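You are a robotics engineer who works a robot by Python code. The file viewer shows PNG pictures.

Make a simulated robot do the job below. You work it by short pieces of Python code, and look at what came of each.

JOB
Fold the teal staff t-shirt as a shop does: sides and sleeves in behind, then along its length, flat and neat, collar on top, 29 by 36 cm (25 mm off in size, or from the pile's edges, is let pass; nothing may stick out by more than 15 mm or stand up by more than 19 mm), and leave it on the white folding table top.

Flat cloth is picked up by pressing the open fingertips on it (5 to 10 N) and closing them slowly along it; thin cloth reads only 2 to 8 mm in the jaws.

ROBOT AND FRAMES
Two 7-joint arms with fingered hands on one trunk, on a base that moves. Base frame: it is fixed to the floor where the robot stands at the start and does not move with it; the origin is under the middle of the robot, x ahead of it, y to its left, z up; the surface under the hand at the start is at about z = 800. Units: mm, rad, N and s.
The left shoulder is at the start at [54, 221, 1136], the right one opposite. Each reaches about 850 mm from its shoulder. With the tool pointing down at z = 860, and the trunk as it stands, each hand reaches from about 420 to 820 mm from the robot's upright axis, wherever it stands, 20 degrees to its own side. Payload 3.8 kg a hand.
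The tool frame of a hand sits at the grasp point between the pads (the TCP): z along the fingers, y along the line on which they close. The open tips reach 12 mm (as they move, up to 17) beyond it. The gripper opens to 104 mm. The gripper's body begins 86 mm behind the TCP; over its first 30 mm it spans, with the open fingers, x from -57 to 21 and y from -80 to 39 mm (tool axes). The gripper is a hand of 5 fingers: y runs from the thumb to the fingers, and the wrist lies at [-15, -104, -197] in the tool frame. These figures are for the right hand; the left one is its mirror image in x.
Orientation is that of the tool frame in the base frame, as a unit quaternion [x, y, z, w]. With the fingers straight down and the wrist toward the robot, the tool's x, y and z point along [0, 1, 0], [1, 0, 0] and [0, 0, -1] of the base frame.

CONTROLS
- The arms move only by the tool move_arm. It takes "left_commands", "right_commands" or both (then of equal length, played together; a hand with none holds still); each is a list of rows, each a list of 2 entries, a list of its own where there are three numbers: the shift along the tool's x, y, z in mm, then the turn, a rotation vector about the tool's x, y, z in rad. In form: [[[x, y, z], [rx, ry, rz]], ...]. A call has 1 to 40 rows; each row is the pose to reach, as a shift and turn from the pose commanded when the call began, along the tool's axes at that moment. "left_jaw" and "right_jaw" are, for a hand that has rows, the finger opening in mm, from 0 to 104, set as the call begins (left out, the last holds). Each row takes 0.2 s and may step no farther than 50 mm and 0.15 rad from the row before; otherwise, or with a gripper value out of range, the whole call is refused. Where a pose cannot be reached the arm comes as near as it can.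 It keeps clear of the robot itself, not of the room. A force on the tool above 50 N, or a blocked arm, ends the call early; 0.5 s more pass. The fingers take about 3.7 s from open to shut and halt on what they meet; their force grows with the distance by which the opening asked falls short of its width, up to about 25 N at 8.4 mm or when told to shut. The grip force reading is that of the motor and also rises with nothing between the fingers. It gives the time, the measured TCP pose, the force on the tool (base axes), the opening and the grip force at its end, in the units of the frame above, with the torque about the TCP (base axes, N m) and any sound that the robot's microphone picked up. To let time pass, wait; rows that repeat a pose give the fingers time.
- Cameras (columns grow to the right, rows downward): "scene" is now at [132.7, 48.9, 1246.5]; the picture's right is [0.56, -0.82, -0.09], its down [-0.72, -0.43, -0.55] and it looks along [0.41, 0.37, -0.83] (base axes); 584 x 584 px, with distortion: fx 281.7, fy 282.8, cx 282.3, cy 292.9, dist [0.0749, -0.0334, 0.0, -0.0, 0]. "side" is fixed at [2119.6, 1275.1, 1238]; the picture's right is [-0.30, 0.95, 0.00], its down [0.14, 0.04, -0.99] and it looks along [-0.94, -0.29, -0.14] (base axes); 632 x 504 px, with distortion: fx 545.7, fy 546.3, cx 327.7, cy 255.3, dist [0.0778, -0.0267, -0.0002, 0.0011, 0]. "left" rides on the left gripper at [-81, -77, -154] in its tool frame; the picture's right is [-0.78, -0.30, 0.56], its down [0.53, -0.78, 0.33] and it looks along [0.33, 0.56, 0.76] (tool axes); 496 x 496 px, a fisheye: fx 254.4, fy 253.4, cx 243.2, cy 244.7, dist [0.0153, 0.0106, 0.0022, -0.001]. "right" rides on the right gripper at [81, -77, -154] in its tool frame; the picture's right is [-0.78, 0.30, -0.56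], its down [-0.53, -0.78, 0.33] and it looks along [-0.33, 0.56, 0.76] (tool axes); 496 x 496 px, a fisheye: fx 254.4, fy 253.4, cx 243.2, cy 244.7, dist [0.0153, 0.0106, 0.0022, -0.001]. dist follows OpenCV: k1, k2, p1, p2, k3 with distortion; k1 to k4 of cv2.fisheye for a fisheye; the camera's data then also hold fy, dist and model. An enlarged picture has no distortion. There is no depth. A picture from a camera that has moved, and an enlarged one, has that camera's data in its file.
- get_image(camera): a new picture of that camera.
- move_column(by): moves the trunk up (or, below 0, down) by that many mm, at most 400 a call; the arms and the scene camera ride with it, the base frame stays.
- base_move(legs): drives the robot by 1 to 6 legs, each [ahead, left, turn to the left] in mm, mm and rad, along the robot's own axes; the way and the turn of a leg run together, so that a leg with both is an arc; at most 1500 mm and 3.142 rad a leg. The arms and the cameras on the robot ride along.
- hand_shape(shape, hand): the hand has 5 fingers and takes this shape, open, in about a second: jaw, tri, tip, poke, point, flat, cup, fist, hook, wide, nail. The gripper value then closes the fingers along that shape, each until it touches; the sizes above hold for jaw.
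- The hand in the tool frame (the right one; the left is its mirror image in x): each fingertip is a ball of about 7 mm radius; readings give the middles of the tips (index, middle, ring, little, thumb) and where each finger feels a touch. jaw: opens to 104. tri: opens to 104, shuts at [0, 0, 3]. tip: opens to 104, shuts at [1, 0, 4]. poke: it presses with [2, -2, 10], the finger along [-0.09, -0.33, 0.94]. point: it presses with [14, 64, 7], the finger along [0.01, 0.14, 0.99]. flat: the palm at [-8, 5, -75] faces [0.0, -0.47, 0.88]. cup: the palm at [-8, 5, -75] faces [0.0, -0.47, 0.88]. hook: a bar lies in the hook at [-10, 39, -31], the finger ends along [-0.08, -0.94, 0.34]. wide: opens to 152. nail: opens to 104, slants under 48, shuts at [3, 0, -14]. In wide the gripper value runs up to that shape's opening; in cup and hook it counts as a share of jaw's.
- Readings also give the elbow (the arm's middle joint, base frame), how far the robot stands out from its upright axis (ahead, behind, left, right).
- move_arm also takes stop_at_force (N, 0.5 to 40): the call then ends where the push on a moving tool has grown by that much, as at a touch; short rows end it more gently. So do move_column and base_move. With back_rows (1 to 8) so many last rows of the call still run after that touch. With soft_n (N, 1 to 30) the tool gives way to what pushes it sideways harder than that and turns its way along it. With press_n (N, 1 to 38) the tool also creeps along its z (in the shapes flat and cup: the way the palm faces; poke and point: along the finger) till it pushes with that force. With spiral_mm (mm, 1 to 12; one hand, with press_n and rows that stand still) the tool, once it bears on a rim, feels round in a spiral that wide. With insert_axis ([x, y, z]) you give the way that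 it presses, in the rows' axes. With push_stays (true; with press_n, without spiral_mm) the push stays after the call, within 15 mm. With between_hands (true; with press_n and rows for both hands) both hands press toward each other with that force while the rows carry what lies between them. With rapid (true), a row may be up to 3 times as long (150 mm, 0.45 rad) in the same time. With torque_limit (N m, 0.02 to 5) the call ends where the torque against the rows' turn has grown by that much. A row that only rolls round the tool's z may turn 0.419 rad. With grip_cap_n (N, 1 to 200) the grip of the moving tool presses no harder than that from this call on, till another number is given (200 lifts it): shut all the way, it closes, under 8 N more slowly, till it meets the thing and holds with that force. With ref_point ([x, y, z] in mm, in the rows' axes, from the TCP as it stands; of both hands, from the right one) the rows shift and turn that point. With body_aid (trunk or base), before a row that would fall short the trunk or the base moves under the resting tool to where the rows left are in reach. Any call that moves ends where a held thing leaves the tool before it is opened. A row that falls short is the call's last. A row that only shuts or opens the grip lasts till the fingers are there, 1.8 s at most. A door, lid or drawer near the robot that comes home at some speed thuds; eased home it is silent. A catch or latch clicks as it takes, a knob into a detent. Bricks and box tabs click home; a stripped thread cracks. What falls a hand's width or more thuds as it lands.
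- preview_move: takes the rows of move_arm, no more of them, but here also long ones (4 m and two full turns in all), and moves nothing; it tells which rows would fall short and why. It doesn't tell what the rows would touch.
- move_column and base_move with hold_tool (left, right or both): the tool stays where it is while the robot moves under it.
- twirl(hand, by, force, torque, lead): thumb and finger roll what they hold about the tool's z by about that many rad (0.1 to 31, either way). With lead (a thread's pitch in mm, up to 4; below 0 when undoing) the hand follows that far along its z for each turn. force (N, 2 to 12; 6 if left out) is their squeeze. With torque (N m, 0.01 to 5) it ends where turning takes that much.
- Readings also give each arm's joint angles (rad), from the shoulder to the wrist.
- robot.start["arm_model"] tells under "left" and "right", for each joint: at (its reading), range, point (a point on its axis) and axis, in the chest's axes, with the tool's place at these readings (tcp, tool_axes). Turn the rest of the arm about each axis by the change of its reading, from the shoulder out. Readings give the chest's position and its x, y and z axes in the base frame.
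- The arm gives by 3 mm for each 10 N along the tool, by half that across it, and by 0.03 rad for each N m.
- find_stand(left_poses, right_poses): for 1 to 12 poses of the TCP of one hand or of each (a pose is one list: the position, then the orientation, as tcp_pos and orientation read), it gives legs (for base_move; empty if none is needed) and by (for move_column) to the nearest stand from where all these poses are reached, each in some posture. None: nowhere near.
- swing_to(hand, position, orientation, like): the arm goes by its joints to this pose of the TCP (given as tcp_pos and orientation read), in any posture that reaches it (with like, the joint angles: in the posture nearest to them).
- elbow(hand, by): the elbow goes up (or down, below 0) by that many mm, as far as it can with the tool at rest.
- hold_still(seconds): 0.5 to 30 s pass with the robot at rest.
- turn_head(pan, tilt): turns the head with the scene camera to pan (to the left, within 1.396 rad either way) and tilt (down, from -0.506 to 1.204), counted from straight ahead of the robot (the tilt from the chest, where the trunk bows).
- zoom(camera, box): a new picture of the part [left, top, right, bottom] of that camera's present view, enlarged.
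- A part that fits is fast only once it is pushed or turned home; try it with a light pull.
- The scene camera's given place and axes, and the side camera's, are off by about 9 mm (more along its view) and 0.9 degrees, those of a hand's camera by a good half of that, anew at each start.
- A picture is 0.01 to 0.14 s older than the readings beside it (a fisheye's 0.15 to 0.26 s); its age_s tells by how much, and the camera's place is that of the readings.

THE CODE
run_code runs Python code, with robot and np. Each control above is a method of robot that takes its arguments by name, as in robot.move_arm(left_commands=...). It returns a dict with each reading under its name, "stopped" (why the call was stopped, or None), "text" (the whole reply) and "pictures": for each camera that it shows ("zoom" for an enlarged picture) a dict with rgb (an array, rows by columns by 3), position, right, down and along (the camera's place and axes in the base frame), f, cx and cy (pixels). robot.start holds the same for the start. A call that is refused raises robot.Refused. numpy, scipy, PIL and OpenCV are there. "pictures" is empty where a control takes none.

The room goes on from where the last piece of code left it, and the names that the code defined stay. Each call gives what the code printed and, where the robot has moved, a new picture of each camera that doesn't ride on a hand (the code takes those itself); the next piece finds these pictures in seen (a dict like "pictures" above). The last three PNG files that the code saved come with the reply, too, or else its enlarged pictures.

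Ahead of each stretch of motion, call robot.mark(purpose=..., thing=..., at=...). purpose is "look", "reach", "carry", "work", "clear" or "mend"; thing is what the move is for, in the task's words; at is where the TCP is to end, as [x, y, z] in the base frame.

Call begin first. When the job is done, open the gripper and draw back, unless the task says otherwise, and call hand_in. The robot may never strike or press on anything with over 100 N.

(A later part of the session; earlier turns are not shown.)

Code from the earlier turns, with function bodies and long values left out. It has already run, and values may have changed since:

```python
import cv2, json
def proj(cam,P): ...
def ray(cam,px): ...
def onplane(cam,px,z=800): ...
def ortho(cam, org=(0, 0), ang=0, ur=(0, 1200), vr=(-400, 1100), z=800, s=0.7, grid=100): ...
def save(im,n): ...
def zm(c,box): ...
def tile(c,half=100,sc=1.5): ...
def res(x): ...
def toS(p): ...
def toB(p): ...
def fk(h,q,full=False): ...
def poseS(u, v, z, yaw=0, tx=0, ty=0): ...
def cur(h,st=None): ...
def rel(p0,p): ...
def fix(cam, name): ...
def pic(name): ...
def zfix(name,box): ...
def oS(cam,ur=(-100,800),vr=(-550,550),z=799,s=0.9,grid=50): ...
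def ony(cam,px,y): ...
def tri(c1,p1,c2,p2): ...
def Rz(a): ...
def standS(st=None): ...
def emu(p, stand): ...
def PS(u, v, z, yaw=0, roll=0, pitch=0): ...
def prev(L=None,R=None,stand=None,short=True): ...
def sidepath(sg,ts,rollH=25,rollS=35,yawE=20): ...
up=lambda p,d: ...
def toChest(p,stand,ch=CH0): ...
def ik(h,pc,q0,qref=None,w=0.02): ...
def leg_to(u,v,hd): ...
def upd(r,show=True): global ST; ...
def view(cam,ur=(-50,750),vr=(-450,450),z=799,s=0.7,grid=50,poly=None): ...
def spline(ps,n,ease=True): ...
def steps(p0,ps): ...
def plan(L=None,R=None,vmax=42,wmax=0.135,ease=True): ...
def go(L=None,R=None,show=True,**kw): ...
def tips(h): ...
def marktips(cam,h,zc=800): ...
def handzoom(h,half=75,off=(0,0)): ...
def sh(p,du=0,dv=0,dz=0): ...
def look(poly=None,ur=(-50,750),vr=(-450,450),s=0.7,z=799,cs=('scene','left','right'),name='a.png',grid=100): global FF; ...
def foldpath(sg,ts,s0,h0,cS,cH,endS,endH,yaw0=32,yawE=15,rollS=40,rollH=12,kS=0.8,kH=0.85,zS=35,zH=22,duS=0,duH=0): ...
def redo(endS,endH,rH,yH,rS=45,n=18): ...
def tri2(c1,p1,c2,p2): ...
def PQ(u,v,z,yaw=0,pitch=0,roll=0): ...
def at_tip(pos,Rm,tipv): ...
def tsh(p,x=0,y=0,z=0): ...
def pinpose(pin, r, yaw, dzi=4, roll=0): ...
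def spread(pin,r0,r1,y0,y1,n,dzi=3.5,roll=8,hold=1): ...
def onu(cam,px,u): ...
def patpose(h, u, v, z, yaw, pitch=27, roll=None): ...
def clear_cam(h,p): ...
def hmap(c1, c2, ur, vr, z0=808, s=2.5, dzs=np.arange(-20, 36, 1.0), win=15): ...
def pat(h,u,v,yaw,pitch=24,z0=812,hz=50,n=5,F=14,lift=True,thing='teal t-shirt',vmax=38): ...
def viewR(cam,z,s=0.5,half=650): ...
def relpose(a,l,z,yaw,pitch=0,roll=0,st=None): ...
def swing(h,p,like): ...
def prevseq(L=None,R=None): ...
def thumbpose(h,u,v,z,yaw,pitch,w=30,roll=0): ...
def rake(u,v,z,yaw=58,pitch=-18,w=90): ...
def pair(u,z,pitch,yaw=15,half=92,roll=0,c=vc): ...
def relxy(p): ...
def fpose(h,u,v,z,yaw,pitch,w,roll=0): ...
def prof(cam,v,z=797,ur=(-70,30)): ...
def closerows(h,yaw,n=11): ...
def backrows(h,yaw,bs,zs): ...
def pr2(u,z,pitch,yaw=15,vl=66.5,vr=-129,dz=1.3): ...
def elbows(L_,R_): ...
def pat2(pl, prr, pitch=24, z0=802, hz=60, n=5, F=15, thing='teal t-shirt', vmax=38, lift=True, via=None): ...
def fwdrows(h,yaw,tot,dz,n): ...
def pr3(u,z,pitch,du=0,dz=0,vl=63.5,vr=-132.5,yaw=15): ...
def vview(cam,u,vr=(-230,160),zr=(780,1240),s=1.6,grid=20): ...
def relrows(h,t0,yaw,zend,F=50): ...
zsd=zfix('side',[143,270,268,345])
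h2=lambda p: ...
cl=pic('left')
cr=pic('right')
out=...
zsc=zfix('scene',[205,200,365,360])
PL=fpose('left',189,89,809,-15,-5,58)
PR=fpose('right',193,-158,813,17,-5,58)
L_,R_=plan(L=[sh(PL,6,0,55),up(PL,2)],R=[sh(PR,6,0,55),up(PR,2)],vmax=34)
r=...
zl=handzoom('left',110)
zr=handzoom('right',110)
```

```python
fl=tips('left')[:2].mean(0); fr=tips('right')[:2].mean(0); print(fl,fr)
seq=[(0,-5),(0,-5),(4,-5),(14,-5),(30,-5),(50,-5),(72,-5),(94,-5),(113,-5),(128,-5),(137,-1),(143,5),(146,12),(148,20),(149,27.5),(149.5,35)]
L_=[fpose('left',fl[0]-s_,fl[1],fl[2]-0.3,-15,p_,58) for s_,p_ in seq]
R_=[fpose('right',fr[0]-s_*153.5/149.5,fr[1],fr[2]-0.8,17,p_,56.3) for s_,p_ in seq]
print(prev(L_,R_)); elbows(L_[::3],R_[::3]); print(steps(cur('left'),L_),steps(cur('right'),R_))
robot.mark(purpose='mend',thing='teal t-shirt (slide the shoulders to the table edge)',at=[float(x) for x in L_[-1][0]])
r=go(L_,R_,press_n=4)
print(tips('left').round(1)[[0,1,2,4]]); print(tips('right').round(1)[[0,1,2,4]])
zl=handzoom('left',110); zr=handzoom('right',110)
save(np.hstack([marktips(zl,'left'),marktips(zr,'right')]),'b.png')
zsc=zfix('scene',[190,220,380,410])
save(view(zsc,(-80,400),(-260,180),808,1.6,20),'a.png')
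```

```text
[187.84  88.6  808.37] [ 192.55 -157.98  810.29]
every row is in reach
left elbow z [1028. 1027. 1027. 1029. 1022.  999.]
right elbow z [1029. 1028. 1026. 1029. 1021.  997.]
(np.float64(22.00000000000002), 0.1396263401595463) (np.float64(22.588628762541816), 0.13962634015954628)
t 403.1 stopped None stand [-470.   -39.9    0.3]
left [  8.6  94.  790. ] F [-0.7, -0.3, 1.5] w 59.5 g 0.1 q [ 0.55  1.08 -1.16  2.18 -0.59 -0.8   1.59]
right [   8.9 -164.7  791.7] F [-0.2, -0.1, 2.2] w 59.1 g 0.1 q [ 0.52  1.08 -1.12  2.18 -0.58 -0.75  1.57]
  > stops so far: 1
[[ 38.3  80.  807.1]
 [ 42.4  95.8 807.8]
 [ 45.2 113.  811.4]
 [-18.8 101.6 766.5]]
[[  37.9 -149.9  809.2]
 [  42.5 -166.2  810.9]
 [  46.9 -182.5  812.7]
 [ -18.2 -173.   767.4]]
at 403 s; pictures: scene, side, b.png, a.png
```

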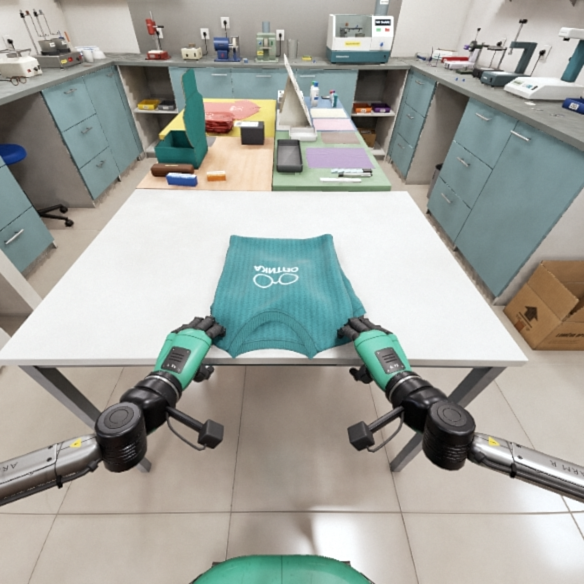

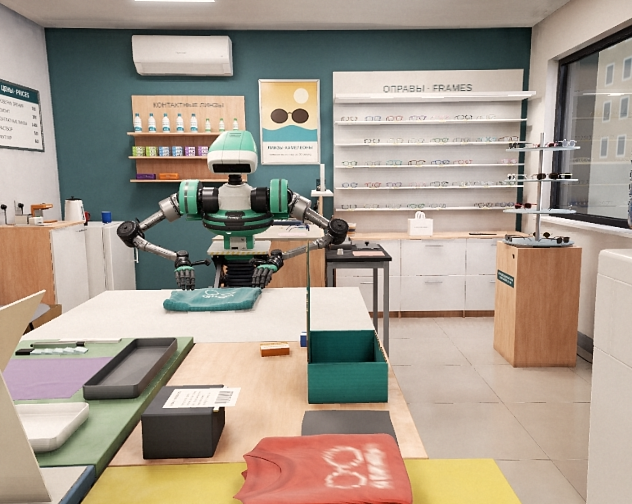

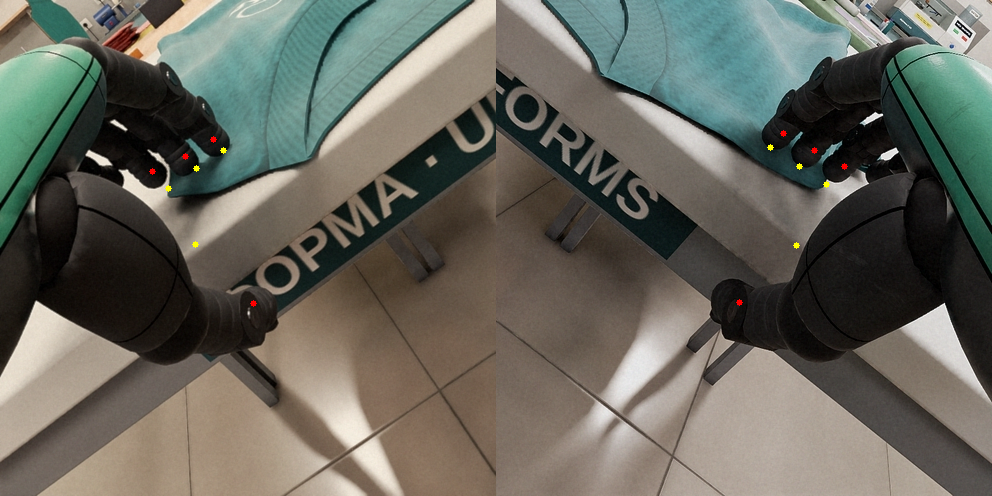

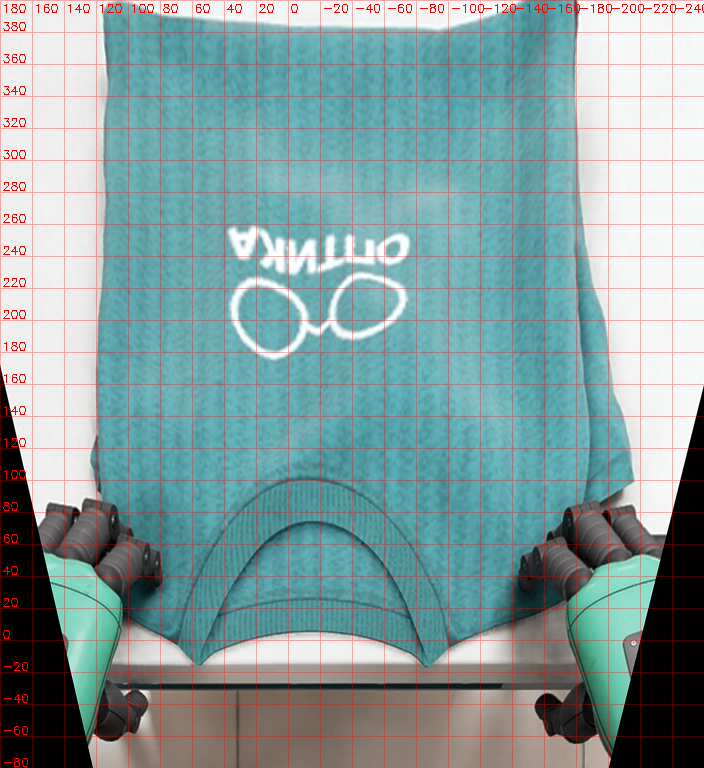

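```python
a,b=cur('left'),cur('right')
L_=[sh(a,-5,0,-1),sh(a,-12,0,-1),sh(a,-13,0,2),sh(a,-11,0,11),sh(a,-3,0,12),sh(a,-0.5,0,5),sh(a,-0.5,0,-0.5)]
R_=[sh(b,-6,0,-1),sh(b,-15,0,-1),sh(b,-16,0,2),sh(b,-14,0,11),sh(b,-3,0.5,12),sh(b,-0.5,1,5),sh(b,-0.5,1,-0.5)]
r=go(L_,R_)
print(tips('left').round(1)[[0,1,2,4]]); print(tips('right').round(1)[[0,1,2,4]])
zl=handzoom('left',110); zr=handzoom('right',110)
save(np.hstack([marktips(zl,'left'),marktips(zr,'right')]),'b.png')
save(np.hstack([view(zl,(-40,100),(20,140),801,4,10),view(zr,(-40,100),(-200,-80),802,4,10)]),'a.png')
```

```text
t 405.1 stopped None stand [-470.   -39.9    0.3]
left [  8.2  94.4 789.9] F [-0.6, -0.3, 2.1] w 60.2 g 0.0 q [ 0.53  1.08 -1.14  2.18 -0.59 -0.79  1.59]
right [   8.7 -163.8  792.3] F [-1.6, 0.3, 3.3] w 59.1 g 0.1 q [ 0.51  1.08 -1.1   2.18 -0.58 -0.74  1.56]
  > stops so far: 1
[[ 38.8  80.2 808. ]
 [ 42.   96.3 807.7]
 [ 44.8 113.5 811.3]
 [-19.2 102.  766.4]]
[[  38.  -148.3  810.1]
 [  42.3 -165.3  811.5]
 [  46.7 -181.6  813.3]
 [ -18.5 -172.2  768. ]]
at 405 s; pictures: scene, side, b.png, a.png
```

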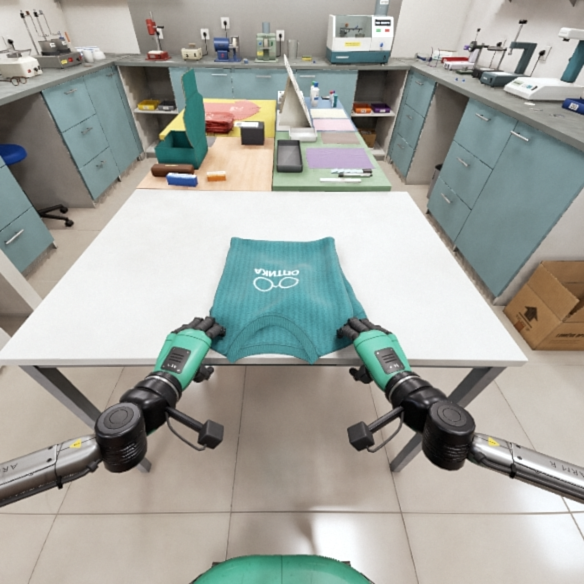

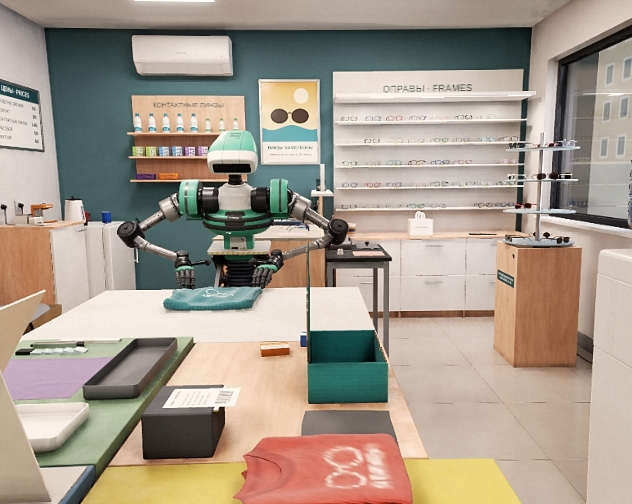

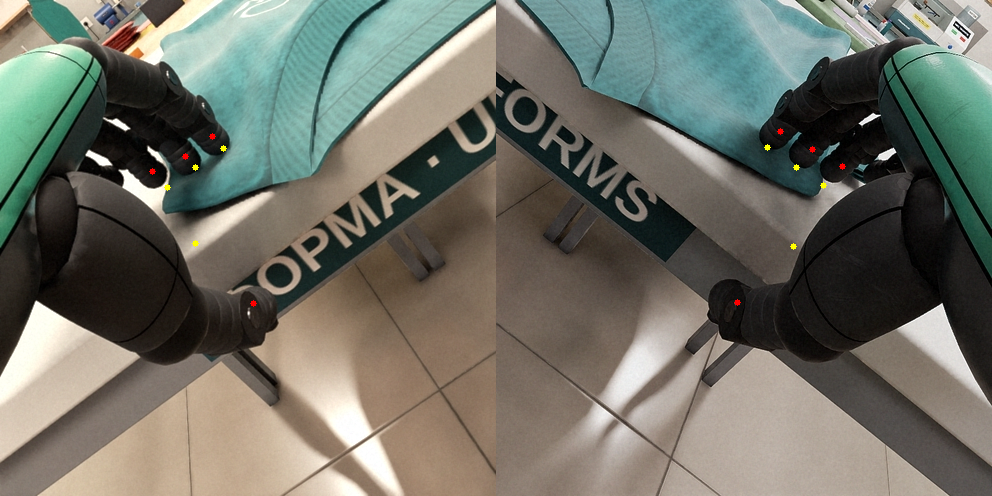

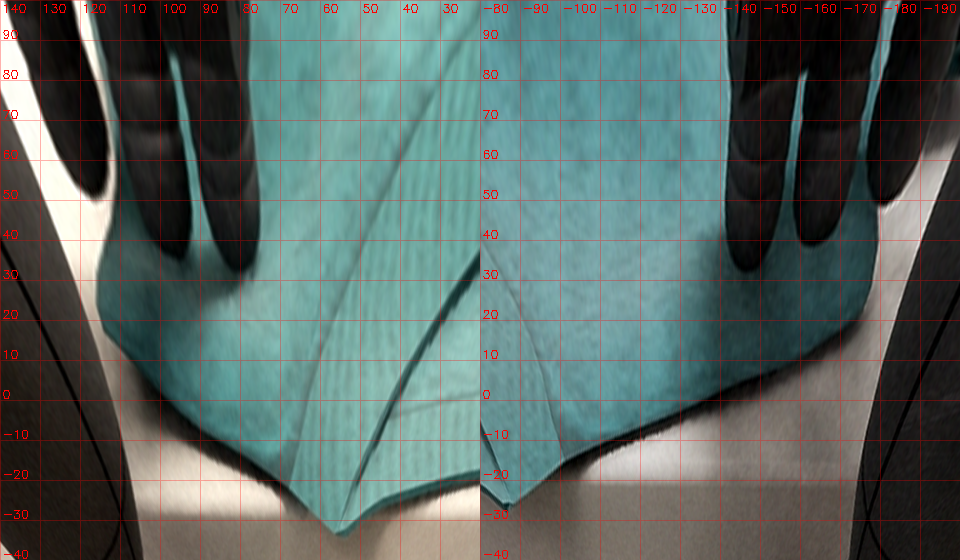

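```python
n=13
a,b=cur('left'),cur('right')
bs=[min(23,4+1.95*i) for i in range(n)]; zs=[min(11.5,1.25*i) for i in range(n)]; ls=[min(6,0.58*(i+1)) for i in range(n)]
L_=[sh(a,-x,-l,z-0.7) for x,l,z in zip(bs,ls,zs)]; R_=[sh(b,-x,l*1.15,z-0.5) for x,l,z in zip(bs,ls,zs)]
robot.mark(purpose='mend',thing='shoulders of the teal t-shirt',at=[float(x) for x in L_[-1][0]])
r=go(L_,R_,left_jaw=0,right_jaw=0,press_n=5)
print(tips('left').round(1)[[0,1,2,4]]); print(tips('right').round(1)[[0,1,2,4]])
zl=handzoom('left',80); zr=handzoom('right',80)
save(np.hstack([marktips(zl,'left'),marktips(zr,'right')]),'b.png')
```

```text
t 408.2 stopped None stand [-470.   -39.9    0.3]
left [-13.5  88.3 800.8] F [-0.4, -0.1, 7.8] w 4.9 g 5.0 q [ 0.5   1.1  -1.14  2.27 -0.62 -0.85  1.58]
right [ -15.2 -157.2  800.6] F [-1.9, -0.1, -0.4] w 15.7 g 4.8 q [ 0.47  1.1  -1.11  2.27 -0.59 -0.8   1.55]
  > left_mean force: [0.31, 0.3, 7.34]
  > left_touch: [-, -, -, -, [1.0, -2.2, 6.9]]
  > right_mean force: [-0.83, 0.41, -0.35]
  > right_touch: [-, -, -, -, [-1.7, 2.0, 7.1]]
  > stops so far: 1
[[  0.2  78.6 805.3]
 [  6.   94.3 806.9]
 [  0.  112.4 805.5]
 [-17.3  89.5 794.2]]
[[   6.6 -144.2  813.1]
 [  15.8 -159.4  816.7]
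 [   7.5 -179.9  809.8]
 [ -15.  -157.5  795.9]]
at 409 s; pictures: scene, side, b.png
```

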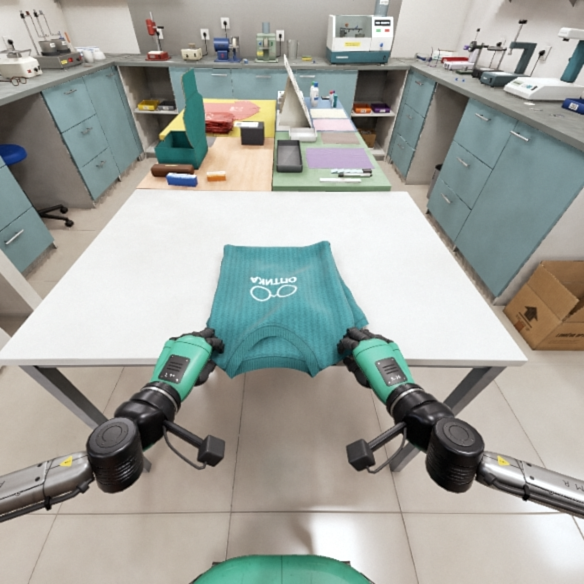

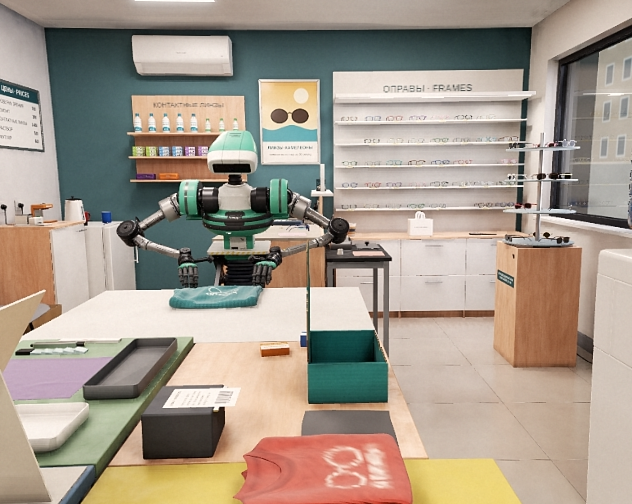

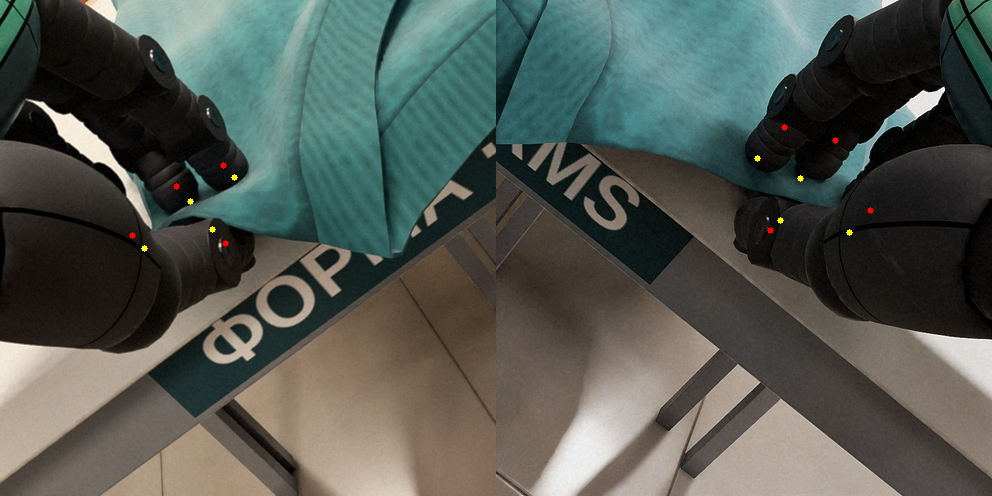

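```python
import re,ast
def nowtips():
    t=robot.preview_move(left_commands=[[[0,0,0],[0,0,0]]],right_commands=[[[0,0,0],[0,0,0]]])['text']
    o={}
    for l in t.split('\n'):
        if 'fingertips' in l:
            o[l.split()[0]]=np.array([toS(p) for p in ast.literal_eval(l.split(': ',1)[1])])
    return o
print({k:v[[0,1,2,4]].round() for k,v in nowtips().items()})
zl=handzoom('left',45,(0,-3)); zr=handzoom('right',45,(0,-3))
g=lambda im:(255*(im/255.)**0.65).astype(np.uint8)
save(np.hstack([g(zl['rgb']),g(zr['rgb'])]),'b.png')
```

```text
{'left': array([[ -0.,  78., 801.],
       [  5.,  95., 803.],
       [ -0., 112., 802.],
       [-16.,  89., 791.]]), 'right': array([[   4., -146.,  810.],
       [  13., -161.,  813.],
       [  11., -178.,  813.],
       [ -13., -157.,  798.]])}
at 409 s; pictures: scene, side, b.png
```

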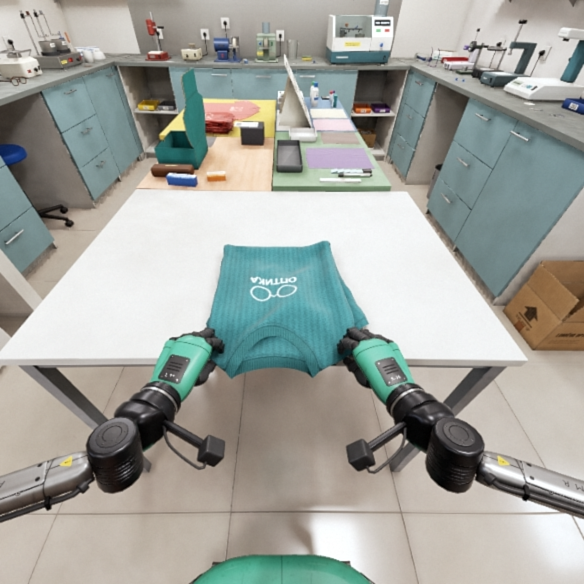

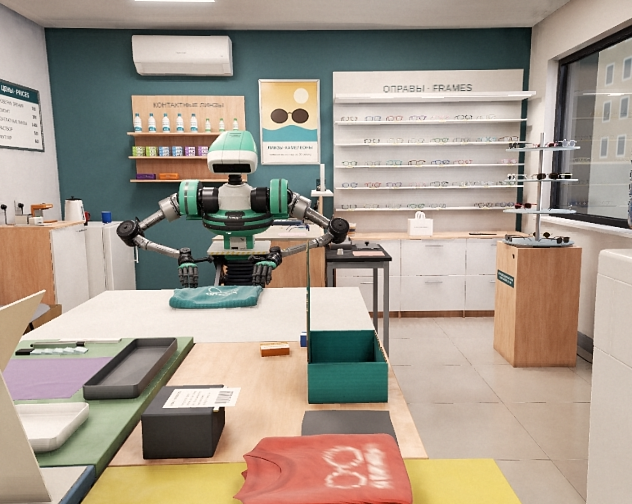

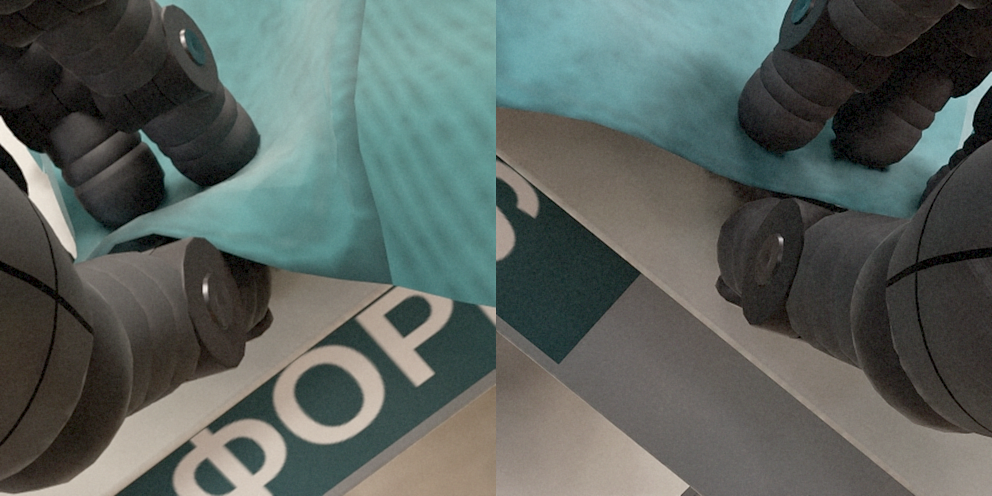

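```python
a,b=cur('left'),cur('right')
L_=[sh(a,-x,0,z) for x,z in zip([1,2.5,4,5.5,7,8,8,8],[0,0,0.5,1,1.5,2,2,2])]
R_=[sh(b,-x,0,z) for x,z in zip([1.5,3.5,5.5,7.5,9.5,11,12,12],[-1,-1.5,-1.5,-1,-0.5,0,0.5,1])]
r=go(L_,R_)
print(tips('left').round(1)[[0,1,2,4]]); print(tips('right').round(1)[[0,1,2,4]])
zl=handzoom('left',45,(0,-3)); zr=handzoom('right',45,(0,-3))
save(np.hstack([g(zl['rgb']),g(zr['rgb'])]),'b.png')
```

```text
t 411.0 stopped None stand [-470.   -39.9    0.3]
left [-20.9  87.3 802.7] F [1.5, -0.6, 6.6] w 4.2 g 16.5 q [ 0.48  1.12 -1.15  2.29 -0.63 -0.86  1.59]
right [ -26.6 -157.5  801.7] F [-0.5, 0.3, 0.2] w 9.4 g 11.1 q [ 0.44  1.12 -1.11  2.3  -0.62 -0.82  1.56]
  > stops so far: 1
[[ -8.7  77.3 806.2]
 [ -4.1  94.1 808.4]
 [ -8.8 112.4 807.6]
 [-20.7  86.1 801.1]]
[[ -10.7 -146.4  809.8]
 [  -2.8 -160.9  813.4]
 [  -1.3 -179.3  812.9]
 [ -19.7 -155.4  805.7]]
at 411 s; pictures: scene, side, b.png
```

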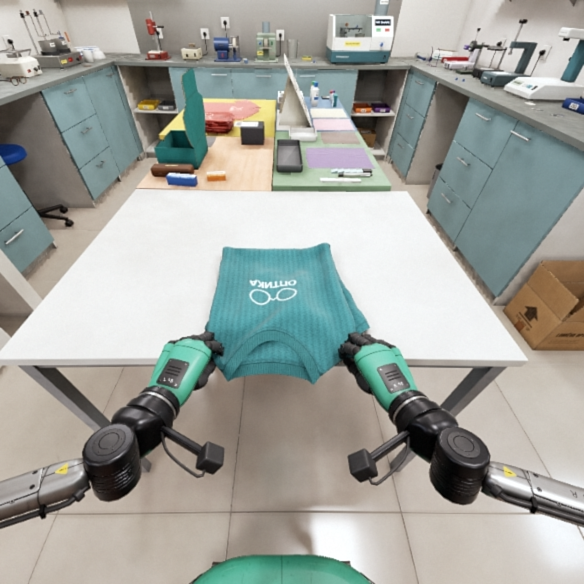

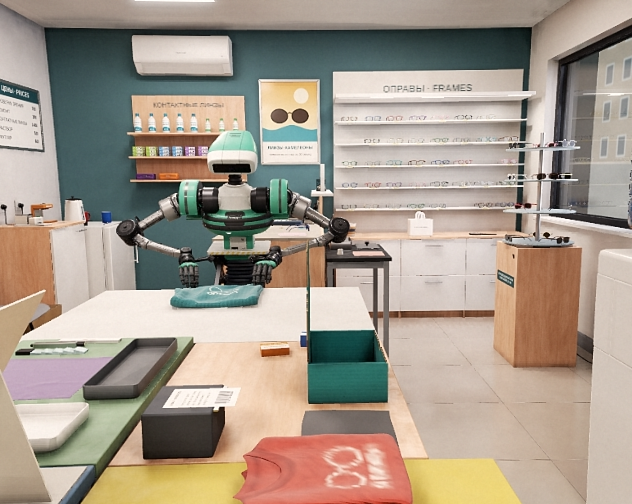

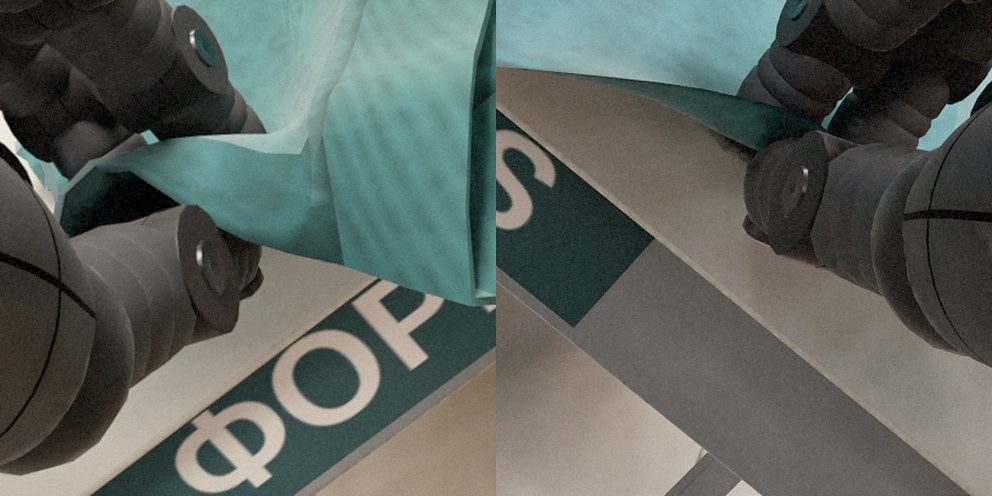

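```python
a,b=cur('left'),cur('right')
L_=[sh(a,-1,0,2),sh(a,-2,0,5),sh(a,-2,0,11),sh(a,-2,-1,20),sh(a,-2,-2,31),sh(a,-2,-2,43)]
R_=[sh(b,-2,0,0.5),sh(b,-3,0,3),sh(b,-3,0,9),sh(b,-3,1,19),sh(b,-3,1,31),sh(b,-3,2,45)]
robot.mark(purpose='mend',thing='teal t-shirt (open the last fold)',at=[float(x) for x in L_[-1][0]])
r=go(L_,R_)
print(tips('left').round(1)[[0,1,2,4]]); print(tips('right').round(1)[[0,1,2,4]])
zl=handzoom('left',75,(0,5)); zr=handzoom('right',75,(0,5))
save(np.hstack([g(zl['rgb']),g(zr['rgb'])]),'b.png')
save(np.hstack([pic('left')['rgb'],pic('right')['rgb']]),'a.png')
```

```text
t 413.6 stopped None stand [-470.   -39.9    0.3]
left [-22.3  86.1 841.6] F [0.1, -0.6, -0.2] w 3.5 g 11.0 q [ 0.53  1.16 -1.1   2.4  -0.48 -0.91  1.49]
right [ -29.  -155.3  846.7] F [-0.6, 0.9, -0.9] w 9.1 g 11.4 q [ 0.49  1.18 -1.06  2.43 -0.46 -0.88  1.47]
  > stops so far: 1
[[-11.4  76.3 845.5]
 [ -7.5  93.2 845.3]
 [-11.7 111.  845.4]
 [-22.1  85.  840. ]]
[[ -12.1 -143.9  854.4]
 [  -6.1 -158.1  857.4]
 [  -6.6 -177.8  855.4]
 [ -22.9 -154.   851.8]]
at 414 s; pictures: scene, side, b.png, a.png
```

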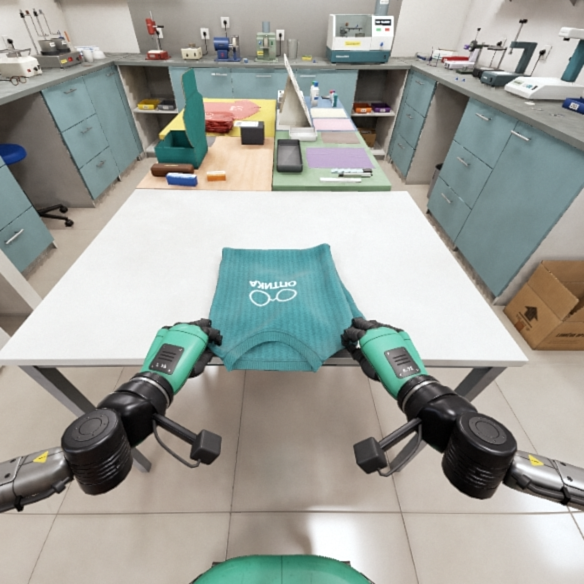

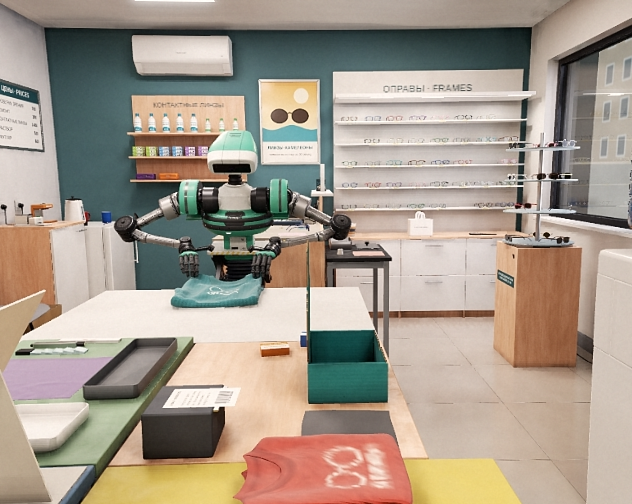

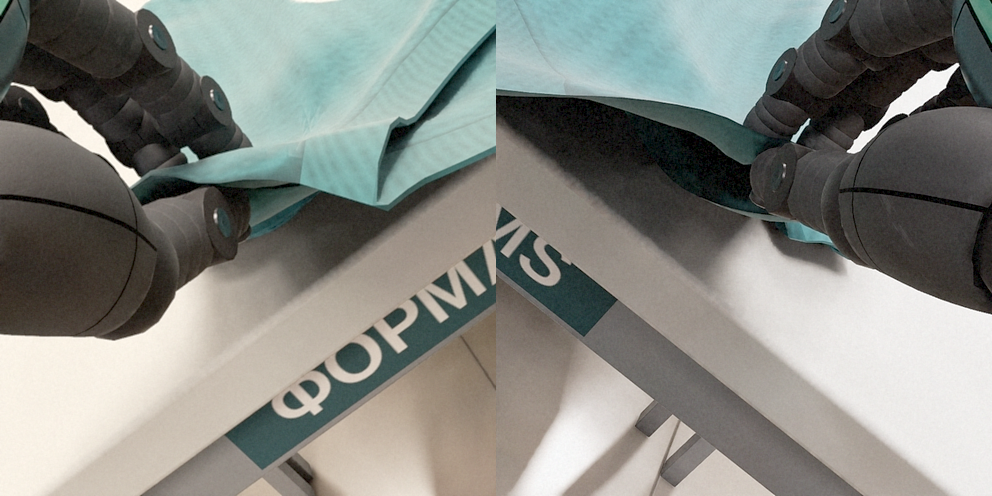

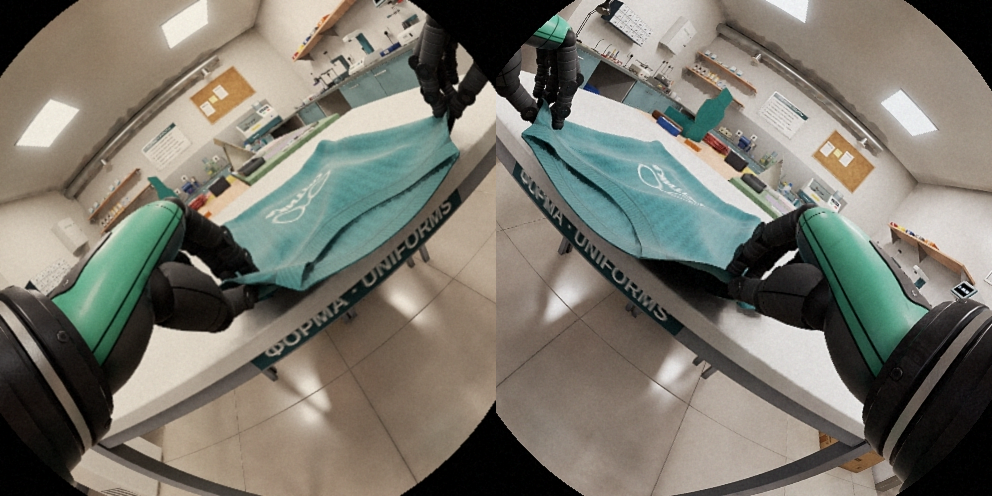

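```python
zsc=zfix('scene',[190,220,380,410])
save(view(zsc,(-80,400),(-260,180),812,1.6,20),'a.png')
zr=handzoom('right',75,(0,5))
for p in ((842-496,253),(787-496,236),(700-496,195)): print(toS(onplane(zr,p,805)).round())
def pr4(u,z,pitch,yaw=13,vl=85,vr=-154,du=6,dz=-3): return PQ(u+du/2,vl,z+dz/2,-yaw,pitch,0),PQ(u-du/2,vr,z-dz/2,yaw,pitch,0)
s0=tuple(standS()); s1=(-170,-35,0)
A=[pr4(-55,850,35),pr4(-20,930,25),pr4(90,1030,15),pr4(240,1090,8)]
B=[pr4(240,1090,8),pr4(400,1020,3),pr4(520,900,2),pr4(585,825,5),pr4(620,825,20)]
print(prevseq([(w[0],s0) for w in A]+[(w[0],s1) for w in B],[(w[1],s0) for w in A]+[(w[1],s1) for w in B]))
for u in (590,605,620,640):
    for p in (0,5,10):
        w=pr4(u,810,p,yaw=10)
        print(u,p,prevseq([(A[-1][0],s0),(B[0][0],s1),(w[0],s1)],[(A[-1][1],s0),(B[0][1],s1),(w[1],s1)])[:110])
```

```text
[  51. -202.  805.]
[  35. -178.  805.]
[  20. -144.  805.]
left hand would fall short: row 2, 3 (row 2: joint 4 at its end (1 is at the shoulder); short by 76.0 mm and 0.157 rad; another posture of the arm reaches the last pose;  | right hand would fall short: row 2, 3 (row 2: joint 4 at its end (1 is at the shoulder); short by 88.0 mm and 0.175 rad; another posture of the arm reaches the last pose;
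590 0 left hand would fall short: row 3 (row 3: the arm is stretched; short by 3.0 mm and 0.0 rad; the last pose is 
590 5 every row is in reach
590 10 every row is in reach
605 0 left hand would fall short: row 3 (row 3: the arm is stretched; short by 18.0 mm and 0.0 rad; the last pose is
605 5 left hand would fall short: row 3 (row 3: the arm is stretched; short by 4.0 mm and 0.0 rad; the last pose is 
605 10 every row is in reach
620 0 left hand would fall short: row 3 (row 3: the arm is stretched; short by 34.0 mm and 0.017 rad; the last pose 
620 5 left hand would fall short: row 3 (row 3: the arm is stretched; short by 19.0 mm and 0.0 rad; the last pose is
620 10 left hand would fall short: row 3 (row 3: the arm is stretched; short by 5.0 mm and 0.0 rad; the last pose is 
640 0 left hand would fall short: row 3 (row 3: the arm is stretched; short by 54.0 mm and 0.017 rad; the last pose 
640 5 left hand would fall short: row 3 (row 3: the arm is stretched; short by 41.0 mm and 0.0 rad; the last pose is
640 10 left hand would fall short: row 3 (row 3: the arm is stretched; short by 27.0 mm and 0.0 rad; the last pose is
at 414 s; pictures: scene, side, a.png
```

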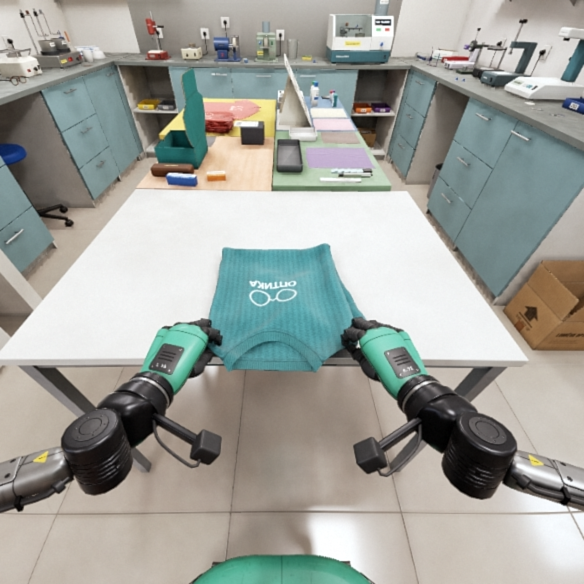

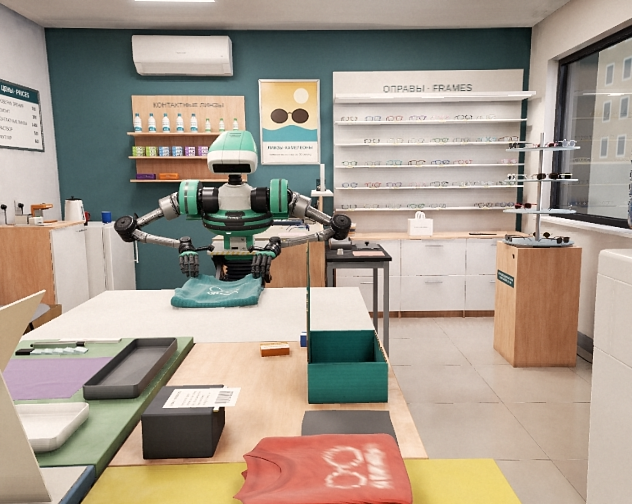

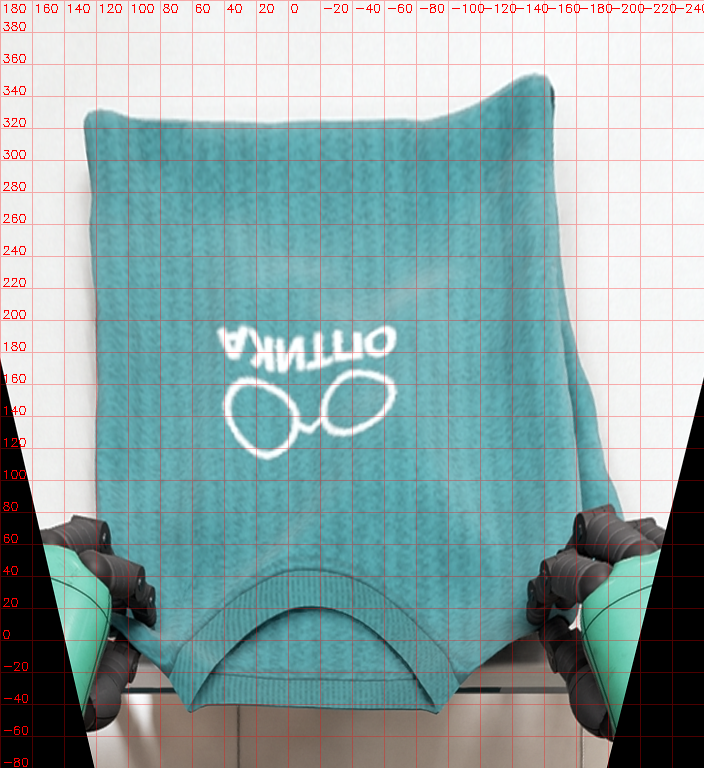

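```python
s=standS()
r=upd(robot.base_move(legs=[[-48,0,0]]))
zsc=zfix('scene',[190,220,380,410])
save(view(zsc,(-120,400),(-260,180),812,1.6,20),'a.png')
zl=handzoom('left',90,(0,5)); zr=handzoom('right',90,(0,5))
save(np.hstack([g(zl['rgb']),g(zr['rgb'])]),'b.png')
A=[pr4(-30,885,28,du=7,dz=-5),pr4(40,960,18),pr4(140,1035,12),pr4(240,1080,9)]
L_,R_=plan(L=[w[0] for w in A],R=[w[1] for w in A],vmax=26)
print(len(L_),prev(L_,R_)); elbows(L_[::3],R_[::3])
```

```text
t 415.1 stopped None stand [-519.  -41.   -0.]
left [-69.8  86.1 841.2] F [-0.3, -0.7, 0.1] w 3.5 g 11.6 q [ 0.53  1.16 -1.1   2.4  -0.48 -0.91  1.49]
right [ -77.  -155.3  845.9] F [-0.4, 0.8, -0.4] w 8.8 g 11.4 q [ 0.49  1.18 -1.06  2.43 -0.46 -0.88  1.47]
21 every row is in reach
left elbow z [1014. 1018. 1028. 1043. 1065. 1093. 1123.]
right elbow z [1006. 1005. 1015. 1033. 1057. 1087. 1119.]
at 415 s; pictures: scene, side, a.png, b.png
```

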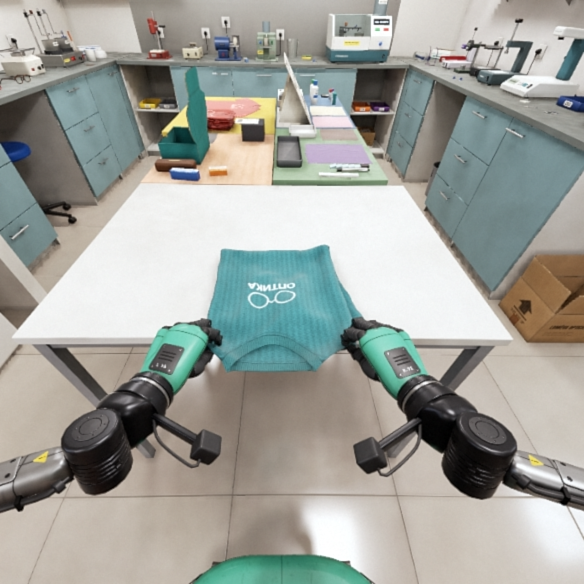

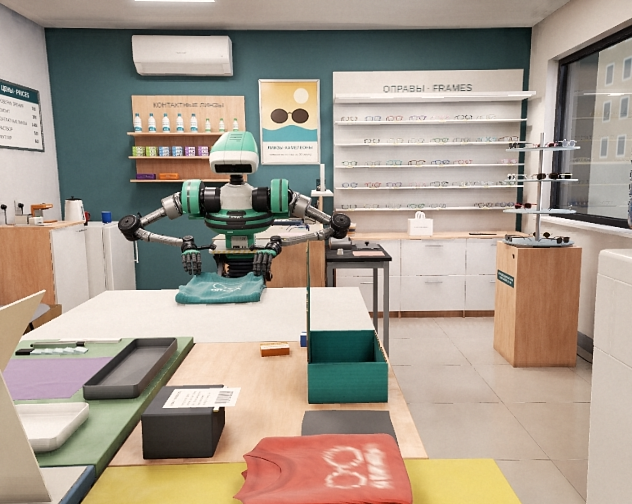

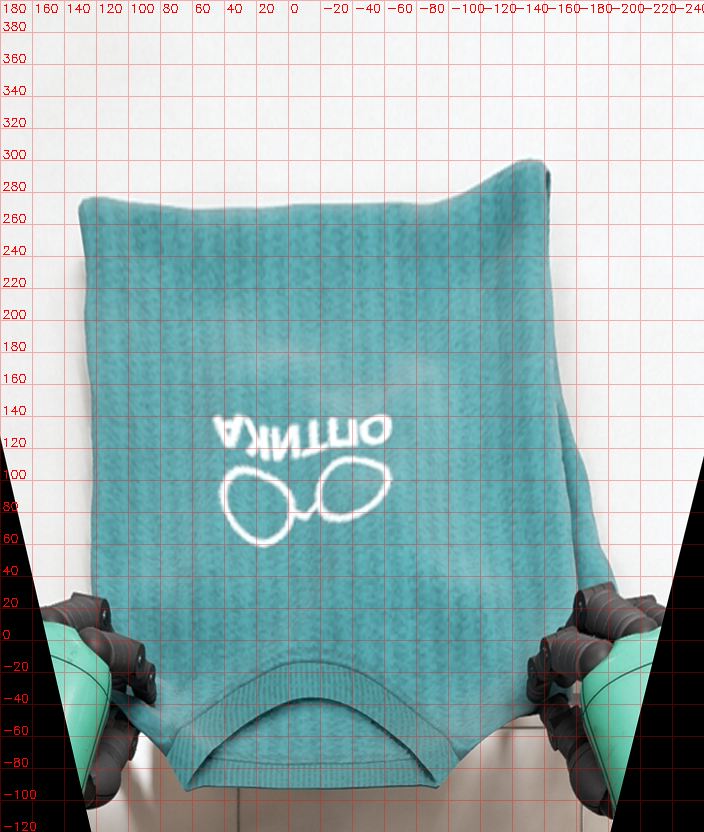

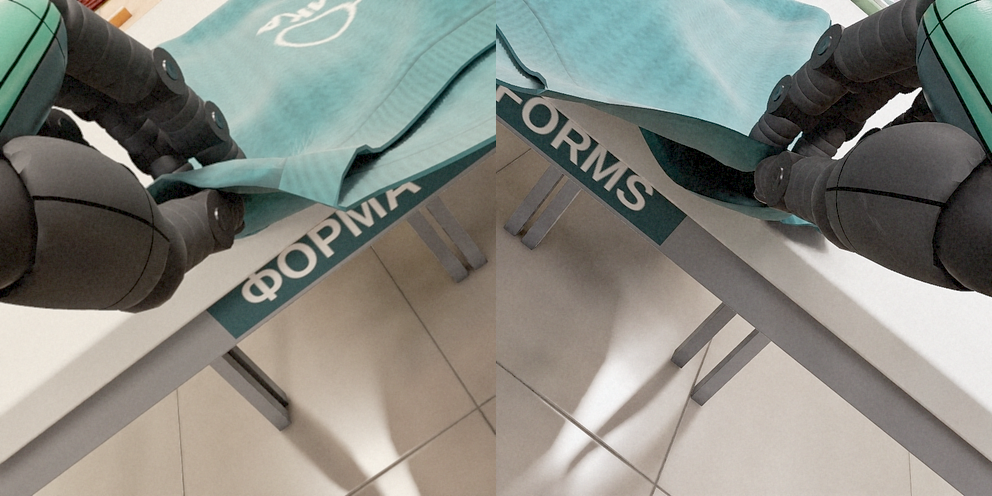

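```python
A=[pr4(-32,892,28,du=7,dz=-5),pr4(35,970,18),pr4(128,1045,12),pr4(240,1085,9)]
L_,R_=plan(L=[w[0] for w in A],R=[w[1] for w in A],vmax=26)
pv=prev(L_,R_); print(pv)
if 'every row' in pv:
    robot.mark(purpose='mend',thing='teal t-shirt (open the last fold)',at=[float(x) for x in L_[-1][0]])
    r=go(L_,R_,left_jaw=0,right_jaw=0)
    zsc=zfix('scene',[160,90,400,380])
    save(cv2.resize(zsc['rgb'],None,fx=1.7,fy=1.7,interpolation=cv2.INTER_CUBIC),'a.png')
    save(np.hstack([pic('left')['rgb'],pic('right')['rgb']]),'b.png')
```

```text
every row is in reach
t 420.1 stopped None stand [-518.9  -41.    -0. ]
left [ 241.8   84.8 1084.9] F [-0.2, -0.1, -0.1] w 0.3 g 11.3 q [ 1.7   0.25 -0.92  0.8   0.91 -1.2   0.19]
right [ 236.5 -153.2 1087.8] F [-0.3, 1.1, -1.0] w 7.3 g 10.7 q [ 1.68  0.24 -0.88  0.83  0.87 -1.23  0.21]
  > stops so far: 1
at 421 s; pictures: scene, side, a.png, b.png
```

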